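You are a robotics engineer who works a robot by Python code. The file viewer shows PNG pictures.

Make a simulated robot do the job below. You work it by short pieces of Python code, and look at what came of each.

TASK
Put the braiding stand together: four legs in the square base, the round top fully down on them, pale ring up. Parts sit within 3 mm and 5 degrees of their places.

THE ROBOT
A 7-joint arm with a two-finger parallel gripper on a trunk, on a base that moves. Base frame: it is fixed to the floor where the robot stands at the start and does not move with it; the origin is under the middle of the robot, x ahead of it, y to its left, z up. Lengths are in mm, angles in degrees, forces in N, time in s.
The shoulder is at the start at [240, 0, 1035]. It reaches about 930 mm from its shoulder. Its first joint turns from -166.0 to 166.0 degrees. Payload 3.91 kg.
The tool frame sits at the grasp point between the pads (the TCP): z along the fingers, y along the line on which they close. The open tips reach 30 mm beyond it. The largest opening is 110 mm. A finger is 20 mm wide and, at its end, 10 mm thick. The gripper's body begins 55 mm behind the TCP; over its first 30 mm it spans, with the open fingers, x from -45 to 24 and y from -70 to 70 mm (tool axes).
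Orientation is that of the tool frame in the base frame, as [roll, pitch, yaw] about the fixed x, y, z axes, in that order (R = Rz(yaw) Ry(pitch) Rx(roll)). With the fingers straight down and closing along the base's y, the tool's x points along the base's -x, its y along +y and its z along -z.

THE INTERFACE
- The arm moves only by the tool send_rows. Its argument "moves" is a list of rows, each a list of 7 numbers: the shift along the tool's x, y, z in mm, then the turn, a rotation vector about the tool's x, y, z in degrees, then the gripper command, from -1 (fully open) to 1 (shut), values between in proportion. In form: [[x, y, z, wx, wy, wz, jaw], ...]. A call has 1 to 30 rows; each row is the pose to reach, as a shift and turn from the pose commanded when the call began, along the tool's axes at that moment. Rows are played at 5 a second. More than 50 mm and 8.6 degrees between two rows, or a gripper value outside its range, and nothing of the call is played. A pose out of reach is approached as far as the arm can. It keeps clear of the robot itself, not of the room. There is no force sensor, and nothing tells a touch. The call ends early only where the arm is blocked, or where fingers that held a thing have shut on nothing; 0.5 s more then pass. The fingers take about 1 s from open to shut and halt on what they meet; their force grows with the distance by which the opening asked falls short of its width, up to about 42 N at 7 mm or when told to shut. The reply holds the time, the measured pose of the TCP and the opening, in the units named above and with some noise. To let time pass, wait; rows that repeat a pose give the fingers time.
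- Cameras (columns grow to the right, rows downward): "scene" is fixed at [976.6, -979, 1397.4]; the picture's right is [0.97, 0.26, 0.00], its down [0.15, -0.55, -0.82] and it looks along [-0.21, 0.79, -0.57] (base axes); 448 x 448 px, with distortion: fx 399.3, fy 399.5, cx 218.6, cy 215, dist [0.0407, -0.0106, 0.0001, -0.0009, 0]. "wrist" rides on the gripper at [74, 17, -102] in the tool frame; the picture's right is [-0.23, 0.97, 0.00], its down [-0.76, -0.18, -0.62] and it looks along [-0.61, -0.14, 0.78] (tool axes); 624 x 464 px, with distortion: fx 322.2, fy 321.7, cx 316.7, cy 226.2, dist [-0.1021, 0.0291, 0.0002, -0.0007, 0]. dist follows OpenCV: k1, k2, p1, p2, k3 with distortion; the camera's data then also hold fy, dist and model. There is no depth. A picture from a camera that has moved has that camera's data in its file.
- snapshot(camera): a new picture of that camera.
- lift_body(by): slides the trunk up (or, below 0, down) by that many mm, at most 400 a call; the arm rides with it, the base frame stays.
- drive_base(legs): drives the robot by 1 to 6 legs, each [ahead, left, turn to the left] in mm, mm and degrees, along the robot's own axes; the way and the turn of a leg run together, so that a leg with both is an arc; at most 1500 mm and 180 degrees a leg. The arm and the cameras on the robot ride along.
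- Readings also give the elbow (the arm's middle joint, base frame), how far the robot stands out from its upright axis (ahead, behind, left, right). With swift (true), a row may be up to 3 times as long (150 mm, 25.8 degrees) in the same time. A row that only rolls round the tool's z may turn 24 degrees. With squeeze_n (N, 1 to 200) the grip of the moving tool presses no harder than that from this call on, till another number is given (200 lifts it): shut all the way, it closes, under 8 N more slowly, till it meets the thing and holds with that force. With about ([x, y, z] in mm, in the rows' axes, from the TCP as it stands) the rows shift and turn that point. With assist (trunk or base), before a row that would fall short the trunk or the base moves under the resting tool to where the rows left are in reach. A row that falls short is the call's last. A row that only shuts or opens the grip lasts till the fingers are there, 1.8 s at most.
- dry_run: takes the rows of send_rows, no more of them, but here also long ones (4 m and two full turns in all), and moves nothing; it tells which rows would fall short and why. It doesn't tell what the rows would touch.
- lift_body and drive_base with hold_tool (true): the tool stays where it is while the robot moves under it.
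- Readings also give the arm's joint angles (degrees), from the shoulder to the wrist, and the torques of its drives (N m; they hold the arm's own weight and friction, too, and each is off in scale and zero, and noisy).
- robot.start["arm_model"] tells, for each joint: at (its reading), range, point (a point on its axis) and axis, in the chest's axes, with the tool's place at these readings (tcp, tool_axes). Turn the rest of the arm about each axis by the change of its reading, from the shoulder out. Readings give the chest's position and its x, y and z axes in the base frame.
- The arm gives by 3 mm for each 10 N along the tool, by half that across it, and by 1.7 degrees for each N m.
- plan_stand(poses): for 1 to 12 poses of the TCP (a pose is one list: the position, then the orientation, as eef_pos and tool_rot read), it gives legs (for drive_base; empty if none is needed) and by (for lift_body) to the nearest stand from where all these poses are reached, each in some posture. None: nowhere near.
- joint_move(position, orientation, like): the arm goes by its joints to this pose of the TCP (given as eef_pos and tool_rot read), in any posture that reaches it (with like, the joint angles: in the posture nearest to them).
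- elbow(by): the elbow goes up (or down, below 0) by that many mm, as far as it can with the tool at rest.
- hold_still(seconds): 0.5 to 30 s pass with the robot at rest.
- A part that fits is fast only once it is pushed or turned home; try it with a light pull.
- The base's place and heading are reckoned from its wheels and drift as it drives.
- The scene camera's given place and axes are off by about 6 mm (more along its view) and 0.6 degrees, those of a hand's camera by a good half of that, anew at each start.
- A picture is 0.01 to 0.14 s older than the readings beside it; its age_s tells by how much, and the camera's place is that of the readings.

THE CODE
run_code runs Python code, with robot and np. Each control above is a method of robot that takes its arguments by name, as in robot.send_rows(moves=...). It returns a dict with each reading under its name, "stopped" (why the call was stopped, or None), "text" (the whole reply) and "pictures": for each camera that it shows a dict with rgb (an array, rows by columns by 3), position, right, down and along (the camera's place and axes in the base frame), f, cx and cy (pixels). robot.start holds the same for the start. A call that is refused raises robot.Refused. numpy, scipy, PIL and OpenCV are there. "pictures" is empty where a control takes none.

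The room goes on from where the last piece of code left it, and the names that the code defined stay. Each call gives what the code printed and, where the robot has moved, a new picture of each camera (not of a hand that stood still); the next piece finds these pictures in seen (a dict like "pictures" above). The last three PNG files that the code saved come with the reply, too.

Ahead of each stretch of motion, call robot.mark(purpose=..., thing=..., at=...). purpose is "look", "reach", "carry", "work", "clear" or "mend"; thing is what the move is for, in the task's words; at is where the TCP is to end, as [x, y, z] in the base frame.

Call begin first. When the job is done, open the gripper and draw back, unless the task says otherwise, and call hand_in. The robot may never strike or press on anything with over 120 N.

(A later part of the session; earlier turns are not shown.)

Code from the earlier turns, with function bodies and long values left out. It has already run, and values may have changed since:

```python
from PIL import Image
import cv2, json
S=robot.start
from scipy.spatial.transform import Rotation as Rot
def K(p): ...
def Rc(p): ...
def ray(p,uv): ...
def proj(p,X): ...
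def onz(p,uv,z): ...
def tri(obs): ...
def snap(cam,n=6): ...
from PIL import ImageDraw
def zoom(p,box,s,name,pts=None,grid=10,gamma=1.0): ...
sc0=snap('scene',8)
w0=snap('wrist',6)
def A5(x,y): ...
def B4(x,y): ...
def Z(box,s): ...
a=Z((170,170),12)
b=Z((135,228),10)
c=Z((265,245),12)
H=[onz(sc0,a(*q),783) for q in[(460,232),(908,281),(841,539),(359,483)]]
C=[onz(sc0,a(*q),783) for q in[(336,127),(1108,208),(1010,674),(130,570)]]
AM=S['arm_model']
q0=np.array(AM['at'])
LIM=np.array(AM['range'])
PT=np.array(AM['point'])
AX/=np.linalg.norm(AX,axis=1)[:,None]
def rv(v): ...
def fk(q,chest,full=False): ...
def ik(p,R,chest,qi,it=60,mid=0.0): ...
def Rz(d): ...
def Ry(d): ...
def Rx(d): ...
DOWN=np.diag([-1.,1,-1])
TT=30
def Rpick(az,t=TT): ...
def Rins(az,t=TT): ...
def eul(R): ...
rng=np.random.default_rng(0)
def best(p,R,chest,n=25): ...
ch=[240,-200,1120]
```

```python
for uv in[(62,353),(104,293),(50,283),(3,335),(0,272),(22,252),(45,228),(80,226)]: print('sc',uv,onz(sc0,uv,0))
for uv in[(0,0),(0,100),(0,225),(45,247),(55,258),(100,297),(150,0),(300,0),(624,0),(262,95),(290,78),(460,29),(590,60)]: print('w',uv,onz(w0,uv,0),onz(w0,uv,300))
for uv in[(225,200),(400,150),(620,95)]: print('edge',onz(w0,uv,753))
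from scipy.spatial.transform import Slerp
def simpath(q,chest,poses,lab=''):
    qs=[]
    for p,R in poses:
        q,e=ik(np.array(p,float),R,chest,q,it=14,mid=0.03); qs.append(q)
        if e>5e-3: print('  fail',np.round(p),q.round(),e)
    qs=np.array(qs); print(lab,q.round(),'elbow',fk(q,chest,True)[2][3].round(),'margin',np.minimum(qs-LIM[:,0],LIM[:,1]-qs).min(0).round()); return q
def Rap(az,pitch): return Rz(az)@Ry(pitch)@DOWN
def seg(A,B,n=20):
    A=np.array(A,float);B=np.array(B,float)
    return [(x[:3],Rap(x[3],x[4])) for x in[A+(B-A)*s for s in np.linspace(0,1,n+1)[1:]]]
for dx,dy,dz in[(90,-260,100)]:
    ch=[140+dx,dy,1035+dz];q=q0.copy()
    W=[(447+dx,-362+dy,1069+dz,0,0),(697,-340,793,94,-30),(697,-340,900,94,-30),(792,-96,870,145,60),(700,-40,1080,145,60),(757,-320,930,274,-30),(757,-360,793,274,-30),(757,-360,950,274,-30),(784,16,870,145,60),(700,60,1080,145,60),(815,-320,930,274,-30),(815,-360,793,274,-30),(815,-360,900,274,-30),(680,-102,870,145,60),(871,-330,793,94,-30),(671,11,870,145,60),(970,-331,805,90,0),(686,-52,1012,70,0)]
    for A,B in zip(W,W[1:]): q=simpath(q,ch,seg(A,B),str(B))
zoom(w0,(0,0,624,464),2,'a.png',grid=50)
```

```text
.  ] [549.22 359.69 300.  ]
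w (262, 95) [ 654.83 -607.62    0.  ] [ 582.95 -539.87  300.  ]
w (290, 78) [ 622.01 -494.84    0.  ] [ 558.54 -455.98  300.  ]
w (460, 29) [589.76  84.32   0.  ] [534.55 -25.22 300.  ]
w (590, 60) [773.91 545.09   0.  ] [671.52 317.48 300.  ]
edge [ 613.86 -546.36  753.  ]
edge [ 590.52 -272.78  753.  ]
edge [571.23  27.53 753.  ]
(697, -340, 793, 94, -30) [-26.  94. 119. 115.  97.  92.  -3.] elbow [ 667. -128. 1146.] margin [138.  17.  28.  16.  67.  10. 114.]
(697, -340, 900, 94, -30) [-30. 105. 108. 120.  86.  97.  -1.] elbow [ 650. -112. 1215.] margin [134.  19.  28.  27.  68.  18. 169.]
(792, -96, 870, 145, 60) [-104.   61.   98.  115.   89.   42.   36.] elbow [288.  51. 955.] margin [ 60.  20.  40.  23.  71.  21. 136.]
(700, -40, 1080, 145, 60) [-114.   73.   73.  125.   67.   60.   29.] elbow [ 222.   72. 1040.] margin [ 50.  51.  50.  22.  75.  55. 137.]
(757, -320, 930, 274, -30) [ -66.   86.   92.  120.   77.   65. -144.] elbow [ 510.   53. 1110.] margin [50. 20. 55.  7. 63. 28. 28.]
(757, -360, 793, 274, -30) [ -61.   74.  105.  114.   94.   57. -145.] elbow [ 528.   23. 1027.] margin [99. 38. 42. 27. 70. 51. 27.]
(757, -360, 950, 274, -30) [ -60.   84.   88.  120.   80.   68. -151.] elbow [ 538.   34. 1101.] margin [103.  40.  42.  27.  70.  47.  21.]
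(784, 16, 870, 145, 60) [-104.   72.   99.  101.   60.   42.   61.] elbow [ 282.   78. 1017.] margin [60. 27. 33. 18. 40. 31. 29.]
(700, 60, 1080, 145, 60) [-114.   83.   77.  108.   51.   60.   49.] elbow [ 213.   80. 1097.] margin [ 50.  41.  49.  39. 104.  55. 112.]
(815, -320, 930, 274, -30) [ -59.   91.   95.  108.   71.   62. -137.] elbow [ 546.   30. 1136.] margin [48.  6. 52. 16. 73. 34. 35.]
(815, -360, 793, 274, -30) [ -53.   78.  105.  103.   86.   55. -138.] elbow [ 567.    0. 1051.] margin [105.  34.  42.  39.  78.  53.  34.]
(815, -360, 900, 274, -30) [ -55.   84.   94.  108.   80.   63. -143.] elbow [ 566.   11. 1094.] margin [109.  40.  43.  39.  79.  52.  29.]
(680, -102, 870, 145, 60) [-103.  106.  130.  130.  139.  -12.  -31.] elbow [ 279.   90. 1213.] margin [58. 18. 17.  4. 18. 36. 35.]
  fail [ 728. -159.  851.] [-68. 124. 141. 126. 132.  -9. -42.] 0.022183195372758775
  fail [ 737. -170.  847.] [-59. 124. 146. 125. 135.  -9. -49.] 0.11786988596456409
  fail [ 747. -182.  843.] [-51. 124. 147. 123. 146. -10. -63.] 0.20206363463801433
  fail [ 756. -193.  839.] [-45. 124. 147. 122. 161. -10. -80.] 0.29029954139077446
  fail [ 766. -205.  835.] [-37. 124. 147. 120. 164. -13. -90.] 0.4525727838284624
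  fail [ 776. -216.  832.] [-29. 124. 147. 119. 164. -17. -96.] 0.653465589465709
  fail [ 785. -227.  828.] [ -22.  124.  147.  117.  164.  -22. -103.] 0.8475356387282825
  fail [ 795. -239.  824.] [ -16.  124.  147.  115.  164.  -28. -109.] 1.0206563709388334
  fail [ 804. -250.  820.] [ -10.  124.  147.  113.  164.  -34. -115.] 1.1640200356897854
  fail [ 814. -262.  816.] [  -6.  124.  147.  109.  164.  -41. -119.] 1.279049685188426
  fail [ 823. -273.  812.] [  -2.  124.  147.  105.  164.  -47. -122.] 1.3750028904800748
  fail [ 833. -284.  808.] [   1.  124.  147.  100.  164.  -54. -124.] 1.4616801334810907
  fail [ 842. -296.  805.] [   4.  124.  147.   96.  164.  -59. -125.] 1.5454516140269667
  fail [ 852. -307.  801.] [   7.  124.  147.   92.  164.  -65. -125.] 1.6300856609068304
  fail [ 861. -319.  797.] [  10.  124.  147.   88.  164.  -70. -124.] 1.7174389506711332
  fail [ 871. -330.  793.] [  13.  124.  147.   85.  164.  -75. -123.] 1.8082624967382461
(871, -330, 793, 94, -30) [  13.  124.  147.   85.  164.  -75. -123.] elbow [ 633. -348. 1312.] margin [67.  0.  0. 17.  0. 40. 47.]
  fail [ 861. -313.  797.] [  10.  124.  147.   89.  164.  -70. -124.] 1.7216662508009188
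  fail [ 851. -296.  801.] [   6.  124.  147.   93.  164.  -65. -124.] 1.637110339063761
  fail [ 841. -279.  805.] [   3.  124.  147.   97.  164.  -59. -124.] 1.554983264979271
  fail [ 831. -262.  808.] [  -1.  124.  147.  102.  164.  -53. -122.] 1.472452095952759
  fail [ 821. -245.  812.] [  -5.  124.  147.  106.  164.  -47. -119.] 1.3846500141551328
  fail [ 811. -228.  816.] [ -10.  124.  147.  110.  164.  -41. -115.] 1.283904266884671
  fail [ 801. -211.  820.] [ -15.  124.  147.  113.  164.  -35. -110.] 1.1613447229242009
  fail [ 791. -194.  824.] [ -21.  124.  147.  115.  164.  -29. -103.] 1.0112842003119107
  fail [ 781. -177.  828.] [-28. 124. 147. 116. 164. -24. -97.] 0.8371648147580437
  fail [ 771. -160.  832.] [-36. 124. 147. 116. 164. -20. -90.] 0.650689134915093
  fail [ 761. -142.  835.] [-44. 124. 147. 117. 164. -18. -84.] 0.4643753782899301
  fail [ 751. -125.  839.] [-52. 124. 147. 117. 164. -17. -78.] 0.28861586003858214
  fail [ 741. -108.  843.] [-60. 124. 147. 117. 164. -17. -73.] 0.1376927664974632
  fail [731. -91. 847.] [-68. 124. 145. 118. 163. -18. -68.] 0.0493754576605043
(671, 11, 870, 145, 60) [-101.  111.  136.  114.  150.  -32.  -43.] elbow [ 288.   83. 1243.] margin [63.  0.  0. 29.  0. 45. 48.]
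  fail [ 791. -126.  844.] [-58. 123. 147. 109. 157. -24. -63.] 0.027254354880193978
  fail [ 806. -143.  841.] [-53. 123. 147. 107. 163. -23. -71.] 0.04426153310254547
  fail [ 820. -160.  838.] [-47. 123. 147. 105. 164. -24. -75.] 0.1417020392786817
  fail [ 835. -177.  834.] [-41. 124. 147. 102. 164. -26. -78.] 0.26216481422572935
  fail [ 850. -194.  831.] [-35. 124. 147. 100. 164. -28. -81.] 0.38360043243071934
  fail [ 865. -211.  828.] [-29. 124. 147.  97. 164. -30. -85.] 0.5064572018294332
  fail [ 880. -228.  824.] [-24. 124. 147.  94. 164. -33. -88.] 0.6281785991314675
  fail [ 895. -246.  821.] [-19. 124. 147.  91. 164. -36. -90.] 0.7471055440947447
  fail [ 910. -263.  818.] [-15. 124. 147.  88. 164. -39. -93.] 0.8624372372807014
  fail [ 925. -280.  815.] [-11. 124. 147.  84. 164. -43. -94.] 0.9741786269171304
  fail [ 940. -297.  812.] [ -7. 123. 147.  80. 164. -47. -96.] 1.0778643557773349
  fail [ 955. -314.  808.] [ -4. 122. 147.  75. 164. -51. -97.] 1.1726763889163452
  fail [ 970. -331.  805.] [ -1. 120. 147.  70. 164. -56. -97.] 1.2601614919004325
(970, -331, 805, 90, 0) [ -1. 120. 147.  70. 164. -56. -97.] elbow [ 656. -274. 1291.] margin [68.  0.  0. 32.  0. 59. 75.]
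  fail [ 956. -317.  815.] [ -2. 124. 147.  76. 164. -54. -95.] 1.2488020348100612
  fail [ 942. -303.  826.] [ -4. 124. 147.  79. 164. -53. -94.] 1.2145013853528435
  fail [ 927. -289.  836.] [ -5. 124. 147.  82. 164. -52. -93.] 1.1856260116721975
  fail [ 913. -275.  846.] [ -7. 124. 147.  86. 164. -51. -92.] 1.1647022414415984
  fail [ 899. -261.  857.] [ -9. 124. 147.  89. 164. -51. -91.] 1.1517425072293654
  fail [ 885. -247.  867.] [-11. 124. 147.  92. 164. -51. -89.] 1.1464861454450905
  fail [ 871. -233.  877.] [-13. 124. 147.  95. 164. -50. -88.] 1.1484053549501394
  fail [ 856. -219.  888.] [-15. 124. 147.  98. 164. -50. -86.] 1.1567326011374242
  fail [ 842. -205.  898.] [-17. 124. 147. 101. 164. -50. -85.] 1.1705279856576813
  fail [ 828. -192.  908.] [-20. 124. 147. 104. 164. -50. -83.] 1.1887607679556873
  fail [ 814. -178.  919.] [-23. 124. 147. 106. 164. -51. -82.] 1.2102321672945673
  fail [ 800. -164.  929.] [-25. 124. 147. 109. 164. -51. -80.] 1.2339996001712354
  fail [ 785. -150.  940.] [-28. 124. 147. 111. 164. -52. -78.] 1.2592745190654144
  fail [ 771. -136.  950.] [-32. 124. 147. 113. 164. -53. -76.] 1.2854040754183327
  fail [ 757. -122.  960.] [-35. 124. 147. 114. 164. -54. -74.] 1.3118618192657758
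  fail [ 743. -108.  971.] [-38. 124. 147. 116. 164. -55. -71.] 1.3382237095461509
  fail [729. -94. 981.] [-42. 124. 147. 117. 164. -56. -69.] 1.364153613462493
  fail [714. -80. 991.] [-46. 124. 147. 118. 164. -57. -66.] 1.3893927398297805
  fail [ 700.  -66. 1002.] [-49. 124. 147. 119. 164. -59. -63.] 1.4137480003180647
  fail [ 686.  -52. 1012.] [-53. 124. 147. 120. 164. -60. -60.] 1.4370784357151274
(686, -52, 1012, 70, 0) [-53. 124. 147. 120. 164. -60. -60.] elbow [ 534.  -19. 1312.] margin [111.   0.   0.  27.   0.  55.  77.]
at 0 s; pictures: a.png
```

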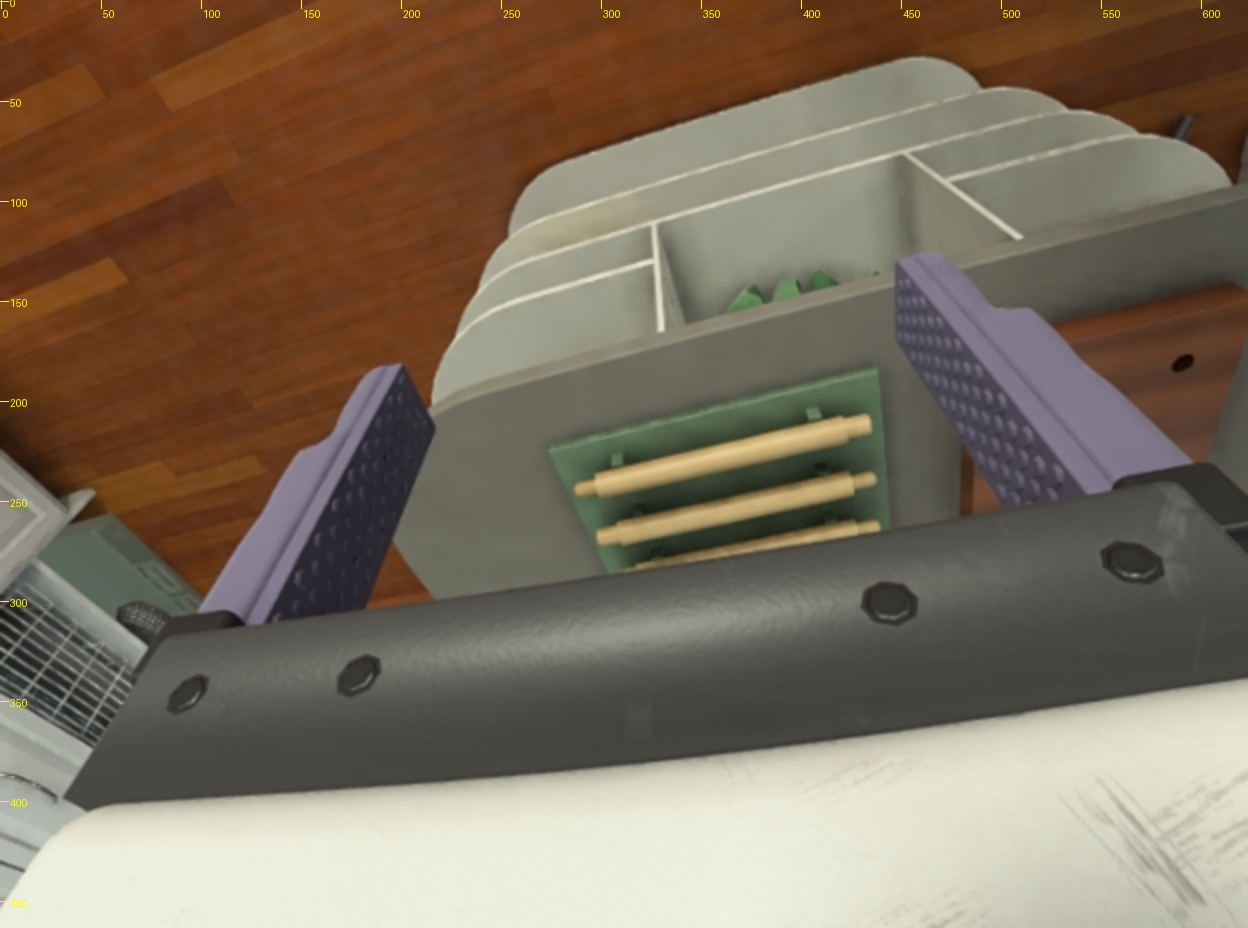

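```python
for uv in[(62,353),(104,293),(50,283),(3,335),(0,272),(22,252),(45,228),(80,226)]: print('sc',uv,onz(sc0,uv,0).round())
for uv in[(0,0),(0,100),(0,225),(45,247),(150,0)]: print('w',uv,onz(w0,uv,0).round(),onz(w0,uv,300).round())
def simpath(q,chest,poses,lab=''):
    qs=[];em=0
    for p,R in poses:
        q,e=ik(np.array(p,float),R,chest,q,it=14,mid=0.03); qs.append(q);em=max(em,e)
    qs=np.array(qs); print(lab,'FAIL' if em>5e-3 else '',q.round(),'el',fk(q,chest,True)[2][3].round(),'m',np.minimum(qs-LIM[:,0],LIM[:,1]-qs).min().round(),'j6',qs[:,5].min().round()); return q
for dx,dy,dz in[(60,-340,80)]:
    ch=[140+dx,dy,1035+dz];q=q0.copy()
    W=[(447+dx,-362+dy,1069+dz,0,0),(697,-340,793,94,-30),(697,-340,900,94,-30),(792,-96,870,139,60),(700,-40,1080,139,60),(757,-320,930,274,-30),(757,-360,793,274,-30),(757,-360,950,274,-30),(784,16,870,139,60),(700,60,1080,139,60),(815,-320,930,274,-30),(815,-360,793,274,-30),(815,-360,900,274,-30),(680,-102,870,139,60),(871,-330,793,94,-30),(671,11,870,139,60),(970,-331,805,90,0),(686,-52,1012,70,0)]
    for A,B in zip(W,W[1:]): q=simpath(q,ch,seg(A,B),str(B))
```

```text
sc (62, 353) [  98. -146.    0.]
sc (104, 293) [100. 198.   0.]
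sc (50, 283) [-187.  194.    0.]
sc (3, 335) [-194. -127.    0.]
sc (0, 272) [-474.  201.    0.]
sc (22, 252) [-469.  363.    0.]
sc (45, 228) [-481.  583.    0.]
sc (80, 226) [-296.  652.    0.]
w (0, 0) [  164. -1318.     0.] [  218. -1069.   300.]
w (0, 100) [  415. -1579.     0.] [  405. -1262.   300.]
w (0, 225) [  913. -2095.     0.] [  775. -1646.   300.]
w (45, 247) [ 1093. -1969.     0.] [  909. -1553.   300.]
w (150, 0) [ 286. -854.    0.] [ 309. -723.  300.]
(697, -340, 793, 94, -30)  [-39.  97. 117. 116. 101.  92.   8.] el [ 601. -140. 1140.] m 9.0 j6 92.0
(697, -340, 900, 94, -30)  [-43. 106. 106. 120.  89.  98.  11.] el [ 579. -129. 1207.] m 17.0 j6 92.0
(792, -96, 870, 139, 60)  [-96.  61.  85.  98.  73.  56.  55.] el [300. -23. 941.] m 19.0 j6 56.0
(700, -40, 1080, 139, 60)  [-105.   75.   67.  104.   58.   71.   44.] el [ 242.    8. 1036.] m 42.0 j6 57.0
(757, -320, 930, 274, -30)  [ -71.   90.   91.  111.   68.   69. -130.] el [ 452.  -12. 1114.] m 18.0 j6 57.0
(757, -360, 793, 274, -30)  [ -66.   79.  104.  108.   82.   59. -131.] el [ 475.  -33. 1038.] m 35.0 j6 59.0
(757, -360, 950, 274, -30)  [ -67.   90.   88.  113.   69.   69. -136.] el [ 475.  -23. 1117.] m 34.0 j6 60.0
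(784, 16, 870, 139, 60)  [-93.  67.  83.  78.  59.  64.  71.] el [316.  -6. 977.] m 26.0 j6 43.0
(700, 60, 1080, 139, 60)  [-102.   82.   70.   83.   49.   78.   60.] el [ 260.   17. 1074.] m 37.0 j6 65.0
(815, -320, 930, 274, -30)  [ -63.   92.   93.   99.   64.   69. -124.] el [ 496.  -36. 1126.] m 12.0 j6 52.0
(815, -360, 793, 274, -30)  [ -58.   79.  102.   96.   77.   60. -125.] el [ 515.  -58. 1042.] m 33.0 j6 60.0
(815, -360, 900, 274, -30)  [ -59.   86.   92.  100.   72.   68. -130.] el [ 513.  -49. 1090.] m 38.0 j6 61.0
(680, -102, 870, 139, 60)  [-115.   74.  102.  113.   58.   46.   64.] el [ 187.  -12. 1011.] m 14.0 j6 21.0
(871, -330, 793, 94, -30)  [-26.  93. 117.  78.  98.  89.  33.] el [ 637. -208. 1120.] m 26.0 j6 45.0
(671, 11, 870, 139, 60)  [-112.   63.   86.   94.   62.   68.   70.] el [211. -28. 955.] m 28.0 j6 67.0
(970, -331, 805, 90, 0)  [-27.  84.  99.  52.  89.  79.  64.] el [ 635. -210. 1075.] m 36.0 j6 67.0
(686, -52, 1012, 70, 0)  [-91. 102.  84. 105.  77.  93.  94.] el [ 331.   12. 1191.] m 22.0 j6 80.0
at 0 s; pictures: none, as the robot has not moved
```

```python
robot.mark(purpose='reach',thing='first leg',at=[507,-702,1149])
r=robot.drive_base(legs=[[60,-340,0]]);print(r['text'])
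if not r['stopped']:
    r=robot.lift_body(by=80);print(r['text'])
```

```text
clock: 3.3
eef_pos: [506.9, -697.2, 1070.0]
tool_rot: [179.9, -0.1, -179.9]
width: 109.9
joint angles: [2.8, 106.2, 64.5, 107.9, 65.6, 107.9, 61.7]
joint torques: [0.33, 13.38, -7.23, -3.26, -0.04, -0.1, 0.24]
elbow: [637.1, -385.9, 1150.2]
trunk travel left (down, up): [-550.0, 132.0]
robot x, y, heading: [60.3, -337.0, 0.2]
stands out: [652.0, 340.0, 340.0, 431.0]
chest position: [199.5, -334.4, 1035.5]
chest axes: [[1.0, -0.0001, -0.0001], [0.0001, 1.0, -0.0002], [0.0001, 0.0002, 1.0]]
clock: 4.8
eef_pos: [507.4, -695.8, 1149.2]
tool_rot: [179.9, -0.1, -179.9]
width: 109.9
joint angles: [2.8, 106.3, 64.5, 107.9, 65.5, 107.9, 61.7]
joint torques: [0.38, 13.99, -7.74, -3.27, -0.15, 0.1, 0.24]
elbow: [637.1, -382.4, 1228.4]
trunk travel left (down, up): [-630.0, 52.0]
robot x, y, heading: [60.4, -337.3, 0.2]
stands out: [652.0, 340.0, 340.0, 431.0]
chest position: [199.5, -335.8, 1114.6]
chest axes: [[1.0, -0.0001, -0.0002], [0.0001, 1.0, 0.0], [0.0002, 0.0, 1.0]]
at 5 s; pictures: scene, wrist
```

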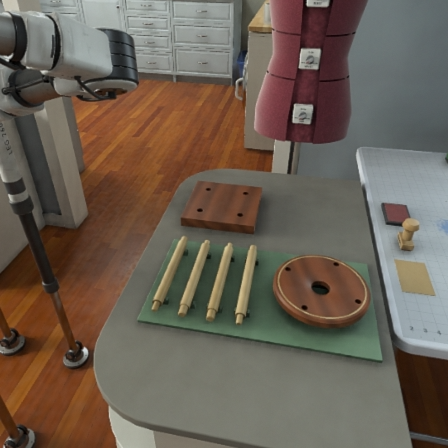

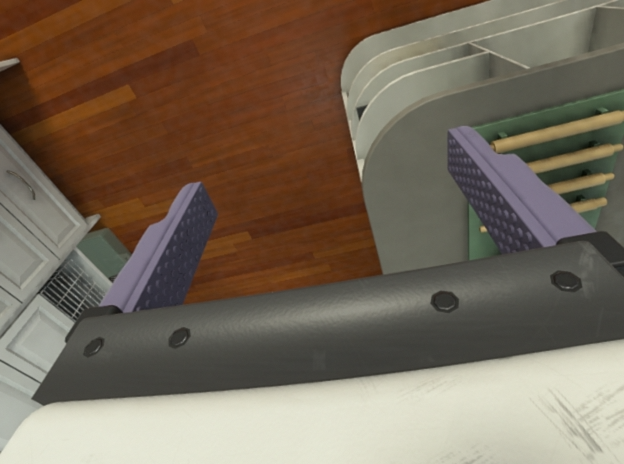

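```python
rs=[robot.snapshot(camera='wrist') for i in range(10)]
print(rs[0].keys())
P=np.array([x['pictures']['wrist']['position'] for x in rs]);print(P, P.std(0))
print(np.array([x['pictures']['wrist']['along'] for x in rs])*1000)
w1=snap('wrist',6)
def Rtool(r): return Rot.from_euler('xyz',r['tool_rot'],degrees=True).as_matrix()
for rr,pp in[(S,S['pictures']['wrist']),(r,w1)]:
    R=Rtool(rr);print(R.T@(pp['position']-rr['eef_pos']),(R.T@Rc(pp))*1000)
```

```text
dict_keys(['stopped', 'text', 'taken', 'pictures'])
[[ 433.1 -679.9 1251.3]
 [ 433.1 -679.9 1251.3]
 [ 433.1 -679.9 1251.3]
 [ 433.1 -679.9 1251.3]
 [ 433.1 -679.9 1251.3]
 [ 433.1 -679.9 1251.3]
 [ 433.1 -679.9 1251.3]
 [ 433.1 -679.9 1251.3]
 [ 433.1 -679.9 1251.3]
 [ 433.1 -679.9 1251.3]] [0. 0. 0.]
[[ 605.8 -142.5 -782.7]
 [ 605.8 -142.5 -782.7]
 [ 605.8 -142.5 -782.7]
 [ 605.8 -142.5 -782.7]
 [ 605.8 -142.5 -782.7]
 [ 605.8 -142.5 -782.7]
 [ 605.8 -142.5 -782.7]
 [ 605.8 -142.5 -782.7]
 [ 605.8 -142.5 -782.7]
 [ 605.8 -142.5 -782.7]]
[  73.05   18.8  -101.64] [[-228.37 -761.09 -607.11]
 [ 973.57 -177.95 -143.13]
 [   0.9  -623.76  781.62]]
[  74.45   16.21 -101.94] [[-230.8  -760.53 -606.9 ]
 [ 973.   -179.63 -144.92]
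 [   1.2  -623.96  781.46]]
at 5 s; pictures: none, as the robot has not moved
```

```python
RTC=DOWN.T@Rc(S['pictures']['wrist']); TTC=np.array([73.8,17.2,-101.8])
def toolpose(p):
    R=Rc(p)@RTC.T; return np.array(p['position'])-R@TTC,R
cmd=list(toolpose(w1)); cmd.append(-1.0); print(cmd)
def jaw(w): return float(np.clip(1-2*w/110,-1,1))
from scipy.ndimage import gaussian_filter1d
def dense(wps,smooth=0.0):
    # wps: list of (p,R,jaw); straight pieces with rounded corners
    P=[cmd[0]];Rs=[cmd[1]];J=[cmd[2]]
    for p,R,j in wps:
        p=np.array(p,float);p0,R0,j0=P[-1],Rs[-1],J[-1]
        w=Rot.from_matrix(R0.T@R).as_rotvec()
        n=max(2,int(20*max(np.linalg.norm(p-p0)/45,np.degrees(np.linalg.norm(w))/8)))
        for s in np.linspace(0,1,n+1)[1:]: P.append(p0+(p-p0)*s);Rs.append(R0@rv(w*s));J.append(j0+(j-j0)*s)
    Q=Rot.from_matrix(np.array(Rs)).as_quat()
    for i in range(1,len(Q)):
        if Q[i]@Q[i-1]<0:Q[i]*=-1
    X=np.c_[np.array(P),Q,J]
    if smooth:
        m=len(X)-1; Y=np.vstack([2*X[0]-X[m:0:-1],X,2*X[-1]-X[-2::-1]])
        X=gaussian_filter1d(Y,smooth*20,axis=0,truncate=min(3,m/(smooth*20)))[m:2*m+1]
    return X
def mkrows(wps,smooth=0.0,v=44,w=7.8,ease=True):
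    X=dense(wps,smooth);R=Rot.from_quat(X[:,3:7])
    ds=np.maximum(np.linalg.norm(np.diff(X[:,:3],axis=0),axis=1)/v,np.degrees((R[:-1].inv()*R[1:]).magnitude())/w)+1e-6
    s=np.r_[0,np.cumsum(ds)]
    n=1
    while True:
        st=np.ones(n)
        if ease and n>=3: st[0]=.5;st[-1]=.4
        if ease and n>=5: st[-2]=.8
        if st.sum()>=s[-1]:break
        n+=1
    t=np.cumsum(st)/st.sum()*s[-1]
    Y=np.array([np.interp(t,s,X[:,k]) for k in range(8)]).T
    return [(y[:3],Rot.from_quat(y[3:7]).as_matrix(),float(np.clip(y[7],-1,1))) for y in Y]
def rel(poses): return [[*map(float,cmd[1].T@(p-cmd[0])),*map(float,np.degrees(Rot.from_matrix(cmd[1].T@R).as_rotvec())),float(j)] for p,R,j in poses]
LOG=[]
def play(poses,**kw):
    global last
    assert len(poses)<=30,len(poses)
    r=robot.send_rows(moves=rel(poses),**kw); last=r; LOG.append({k:v for k,v in r.items() if k!='pictures'})
    cmd[:]=[np.array(poses[-1][0],float),poses[-1][1],poses[-1][2]]
    p,R=toolpose(robot.snapshot(camera='wrist')['pictures']['wrist'])
    print('rows',len(poses),'stopped',r['stopped'],'| pos',p,'err',p-cmd[0],'rot err',np.degrees(Rot.from_matrix(R@cmd[1].T).as_rotvec()),'w',r['width'])
    print('  eef',r['eef_pos'],'q',r['joint angles'],'tq',r['joint torques'],'elbow',r['elbow'],'chest z',r['chest position'][2])
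    if r['stopped']: print(r['text'])
    return r
def dry(poses): print(len(poses),robot.dry_run(moves=rel(poses))['text'])
LEGS={1:np.array([697.8,-351.5,777]),2:np.array([756.6,-349.5,777]),3:np.array([814.5,-346.5,777]),4:np.array([872.1,-342.5,777])}
R1=Rpick(94); g=LEGS[1]+15*np.array([np.cos(np.radians(94)),np.sin(np.radians(94)),0])-18*R1[:,2]
pre=g-130*R1[:,2];print(g,pre)
ps=mkrows([(pre,R1,jaw(46))]);dry(ps)
```

```text
[array([ 506.88, -697.32, 1149.52]), array([[-1.,  0.,  0.],
       [ 0.,  1., -0.],
       [-0., -0., -1.]]), -1.0]
[ 697.38 -345.51  792.59] [ 701.92 -410.36  905.17]
14 every row is in reach
at 5 s; pictures: scene, wrist
```

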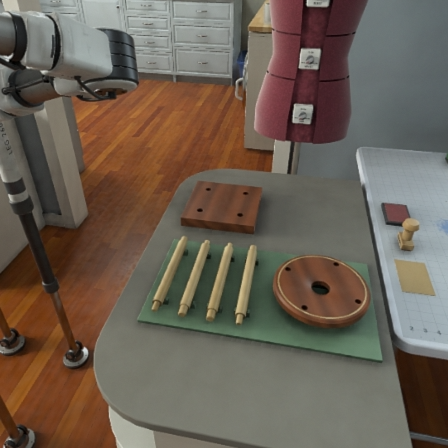

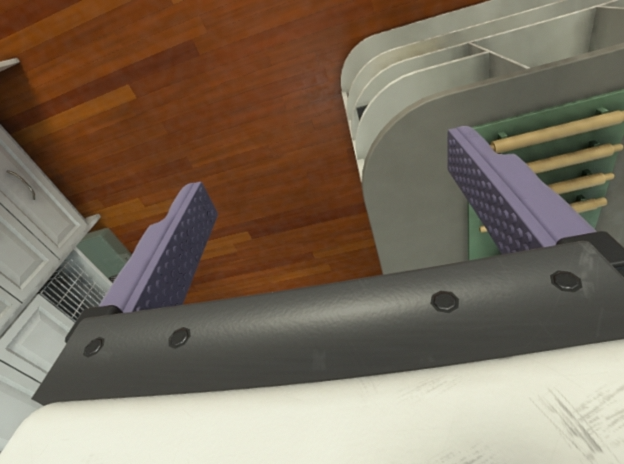

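```python
pre=g-160*R1[:,2]
robot.mark(purpose='reach',thing='first leg',at=list(map(float,g)))
play(mkrows([(pre,R1,jaw(80))]))
w2=snap('wrist');s2=snap('scene')
zoom(w2,(0,0,624,330),3,'a.png',grid=20)
zoom(s2,(0,60,300,360),4,'b.png',grid=20)
```

```text
rows 14 stopped None | pos [ 704.3  -421.95  931.2 ] err [1.33 3.37 0.04] rot err [0.33 0.12 0.12] w 80.8
  eef [702.9, -423.8, 930.8] q [-29.6, 107.8, 103.3, 113.6, 81.1, 101.2, 5.8] tq [0.64, 14.75, -7.36, -2.17, 0.06, 0.45, 0.28] elbow [618.2, -194.0, 1219.7] chest z 1114.9
at 8 s; pictures: scene, wrist, a.png, b.png
```

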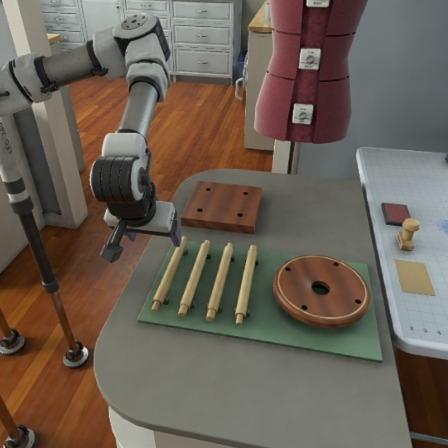

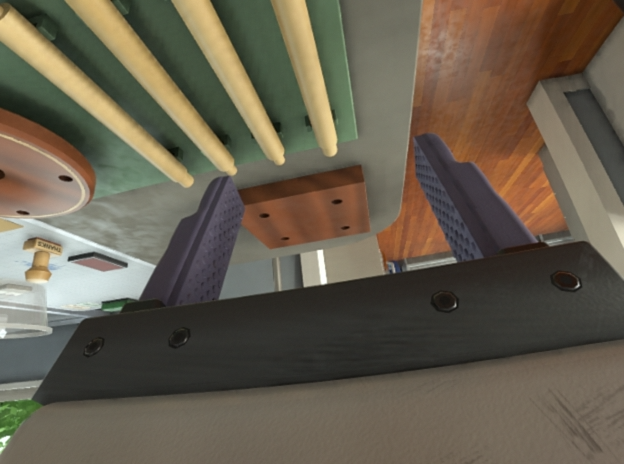

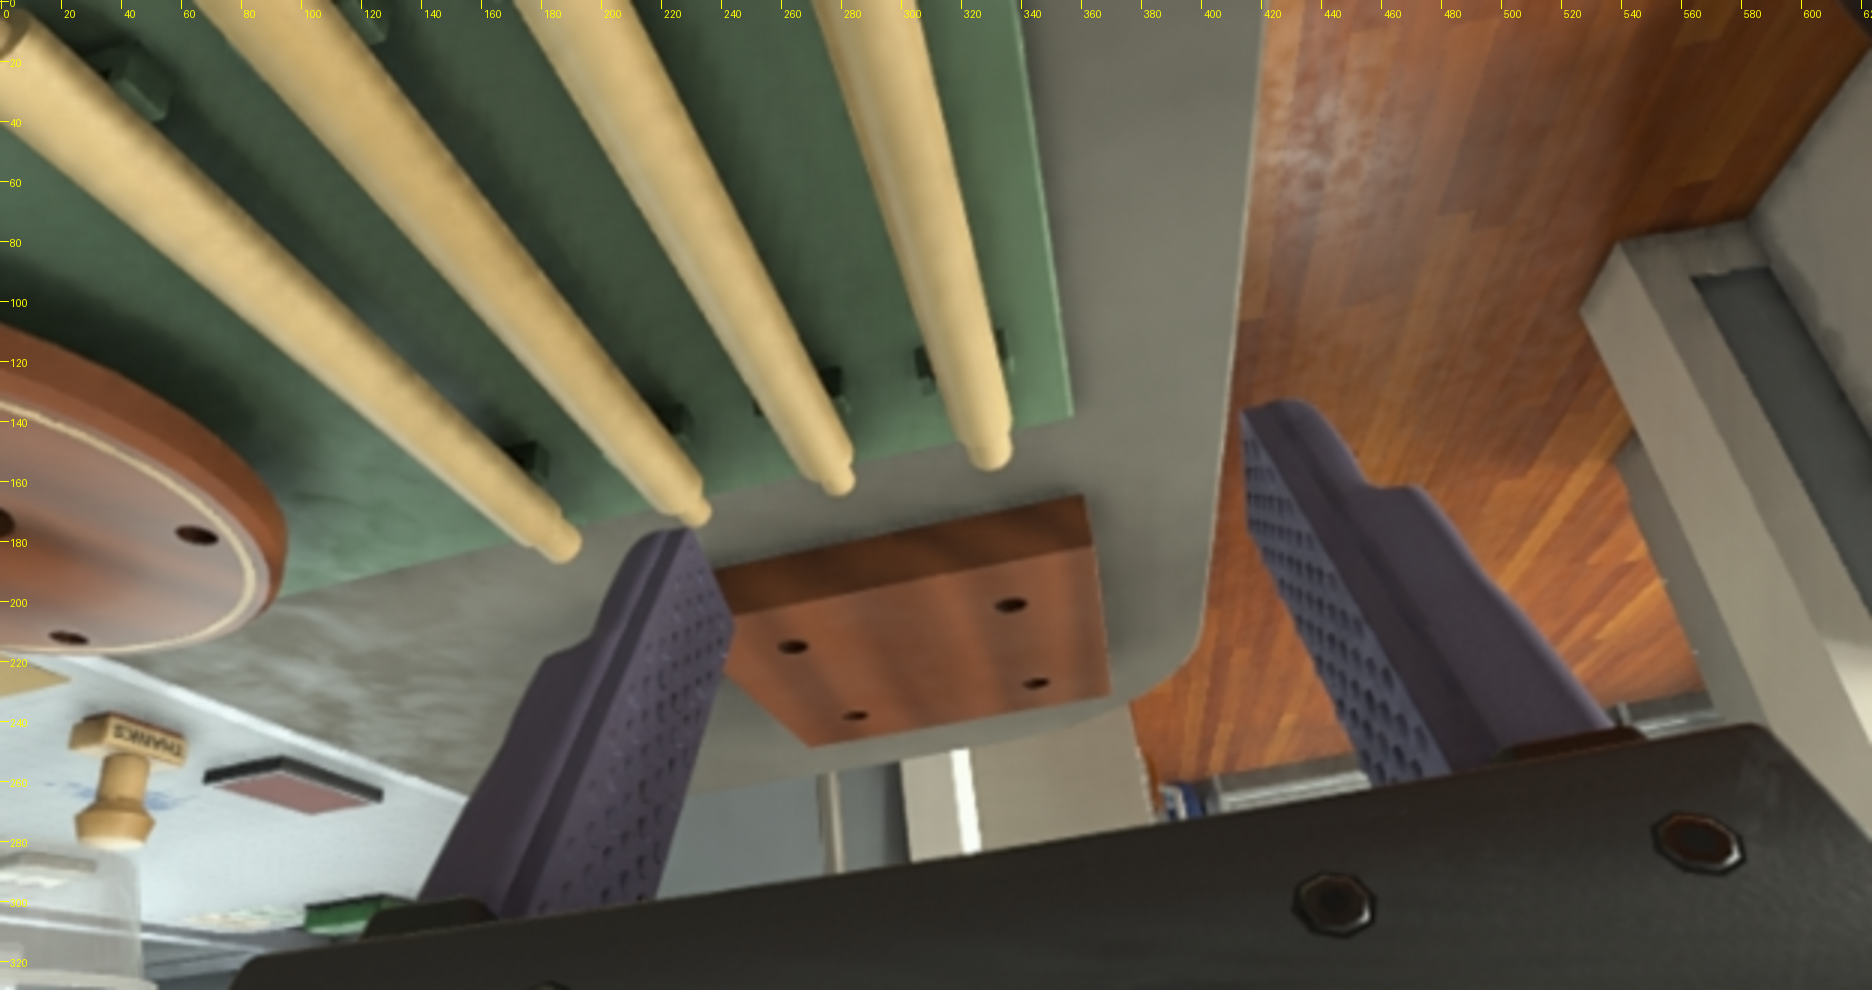

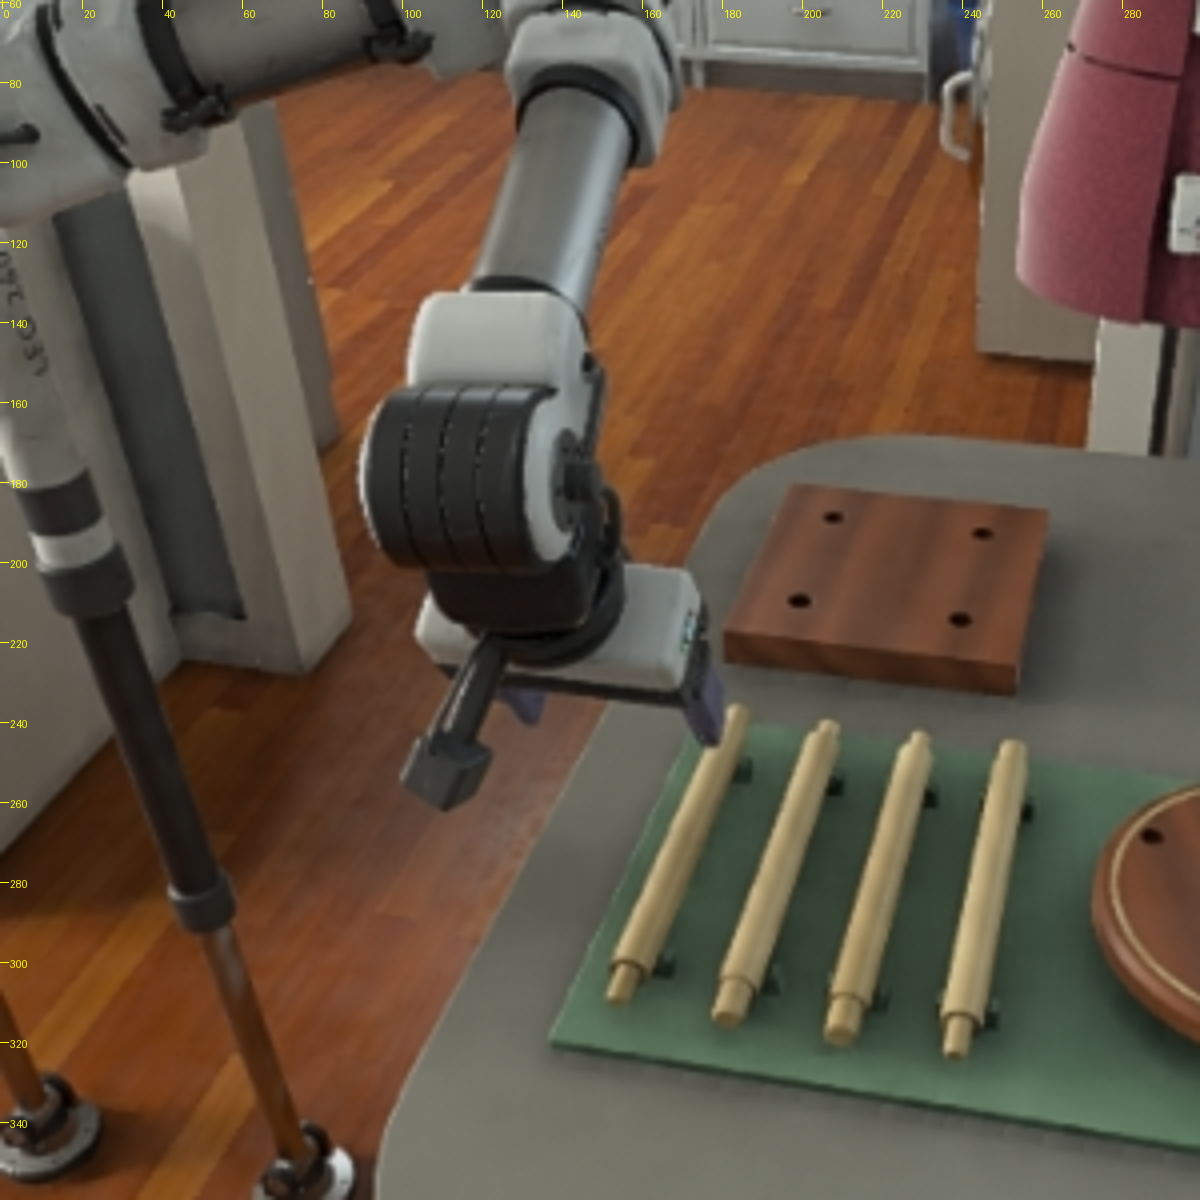

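```python
print(last['pictures'].keys(), last['text'])
for p in [seen['wrist'],w2,robot.snapshot(camera='wrist')['pictures']['wrist']]+([last['pictures']['wrist']] if last['pictures'] else []):
    t,R=toolpose(p);print(t,np.round(eul(R),2),p['age_s'])
print(cmd[0],np.round(eul(cmd[1]),2))
import time
for i in range(3):
    time.sleep(.3); t,R=toolpose(robot.snapshot(camera='wrist')['pictures']['wrist']);print(t,np.round(eul(R),2))
a3=Z((0,0),3)
for n,u,v in[('NL',a(460,232),(1035,684)),('FL',a(908,281),(855,716)),('FR',a(841,539),(793,647)),('NR',a(359,483),(1011,605)),('t1',c(274,288),(197,535)),('t2',c(853,230),(68,638)),('mat2',A5(272,397),(1073,416)),('pole',(290.5,160),(835,820))]:
    print(n,tri([(sc0,u),(w2,a3(*v))]),onz(w2,a3(*v),783))
```

```text
dict_keys([]) clock: 8.0
eef_pos: [702.9, -423.8, 930.8]
tool_rot: [179.7, 30.2, -85.9]
width: 80.8
joint angles: [-29.6, 107.8, 103.3, 113.6, 81.1, 101.2, 5.8]
joint torques: [0.64, 14.75, -7.36, -2.17, 0.06, 0.45, 0.28]
elbow: [618.2, -194.0, 1219.7]
joints allow a turn about the tool's z of: [160.0, -180.0]
trunk travel left (down, up): [-630.0, 52.0]
robot x, y, heading: [60.4, -337.3, 0.2]
stands out: [705.0, 340.0, 340.0, 340.0]
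chest position: [199.8, -335.9, 1114.9]
chest axes: [[1.0, -0.0001, -0.0001], [0.0001, 1.0, 0.0], [0.0001, 0.0, 1.0]]
[ 704.3  -421.95  931.2 ] [179.89  30.34 -85.93] 0.053
[ 704.3  -421.95  931.2 ] [179.89  30.34 -85.93] 0.053
[ 704.3  -421.95  931.2 ] [179.89  30.34 -85.93] 0.053
[ 702.96 -425.32  931.15] [-180.   30.  -86.]
[ 704.3  -421.95  931.2 ] [179.89  30.34 -85.93]
[ 704.3  -421.95  931.2 ] [179.89  30.34 -85.93]
[ 704.3  -421.95  931.2 ] [179.89  30.34 -85.93]
NL (array([687.03,  -0.17, 780.81]), [np.float64(3.6761968654535444), np.float64(3.6761968654536714)]) [689.49 -14.   783.  ]
FL (array([798.28,   6.17, 780.71]), [np.float64(2.949525747861794), np.float64(2.949525747861702)]) [797.44  -7.14 783.  ]
FR (array([ 805.58, -106.37,  781.03]), [np.float64(2.441073112178346), np.float64(2.4410731121783793)]) [ 804.43 -115.78  783.  ]
NR (array([ 694.41, -112.21,  780.47]), [np.float64(2.998939964224051), np.float64(2.9989399642239922)]) [ 696.   -123.36  783.  ]
t1 (array([ 955.43, -306.69,  798.2 ]), [np.float64(1.1845383699764427), np.float64(1.1845383699765)]) [ 975.66 -289.59  783.  ]
t2 (array([1057.4 , -262.13,  797.83]), [np.float64(0.8707867842806328), np.float64(0.870786784280549)]) [1085.28 -241.56  783.  ]
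mat2 (array([ 660.61, -229.49,  761.58]), [np.float64(2.3187237552785223), np.float64(2.3187237552786875)]) [ 664.9 -262.9  783. ]
pole (array([893.1 , 325.61, 752.45]), [np.float64(6.52397890035778), np.float64(6.5239789003573865)]) [866.87 228.19 783.  ]
at 8 s; pictures: none, as the robot has not moved
```

```python
def camT(p,t,R,he=np.zeros(6)):
    q=dict(p);Rr=R@RTC@rv(np.radians(he[3:]));q['position']=t+R@(TTC+he[:3]);q['right'],q['down'],q['along']=Rr.T;return q
ct=camT(w2,np.zeros(3),np.eye(3))
def fingerpts(w): return [(x,s*w/2,z) for s in(1,-1) for x in(10,-10) for z in(30,20,10,0,-10,-20)]
zoom(w2,(380,110,520,270),8,'a.png',proj(ct,fingerpts(80.8)),gamma=.7)
zoom(w2,(130,160,270,320),8,'b.png',proj(ct,fingerpts(80.8)),gamma=.7)
zoom(w1,(80,100,600,320),3,'c.png',proj(ct,fingerpts(109.9)),grid=20)
```

```text
at 8 s; pictures: a.png, b.png, c.png
```

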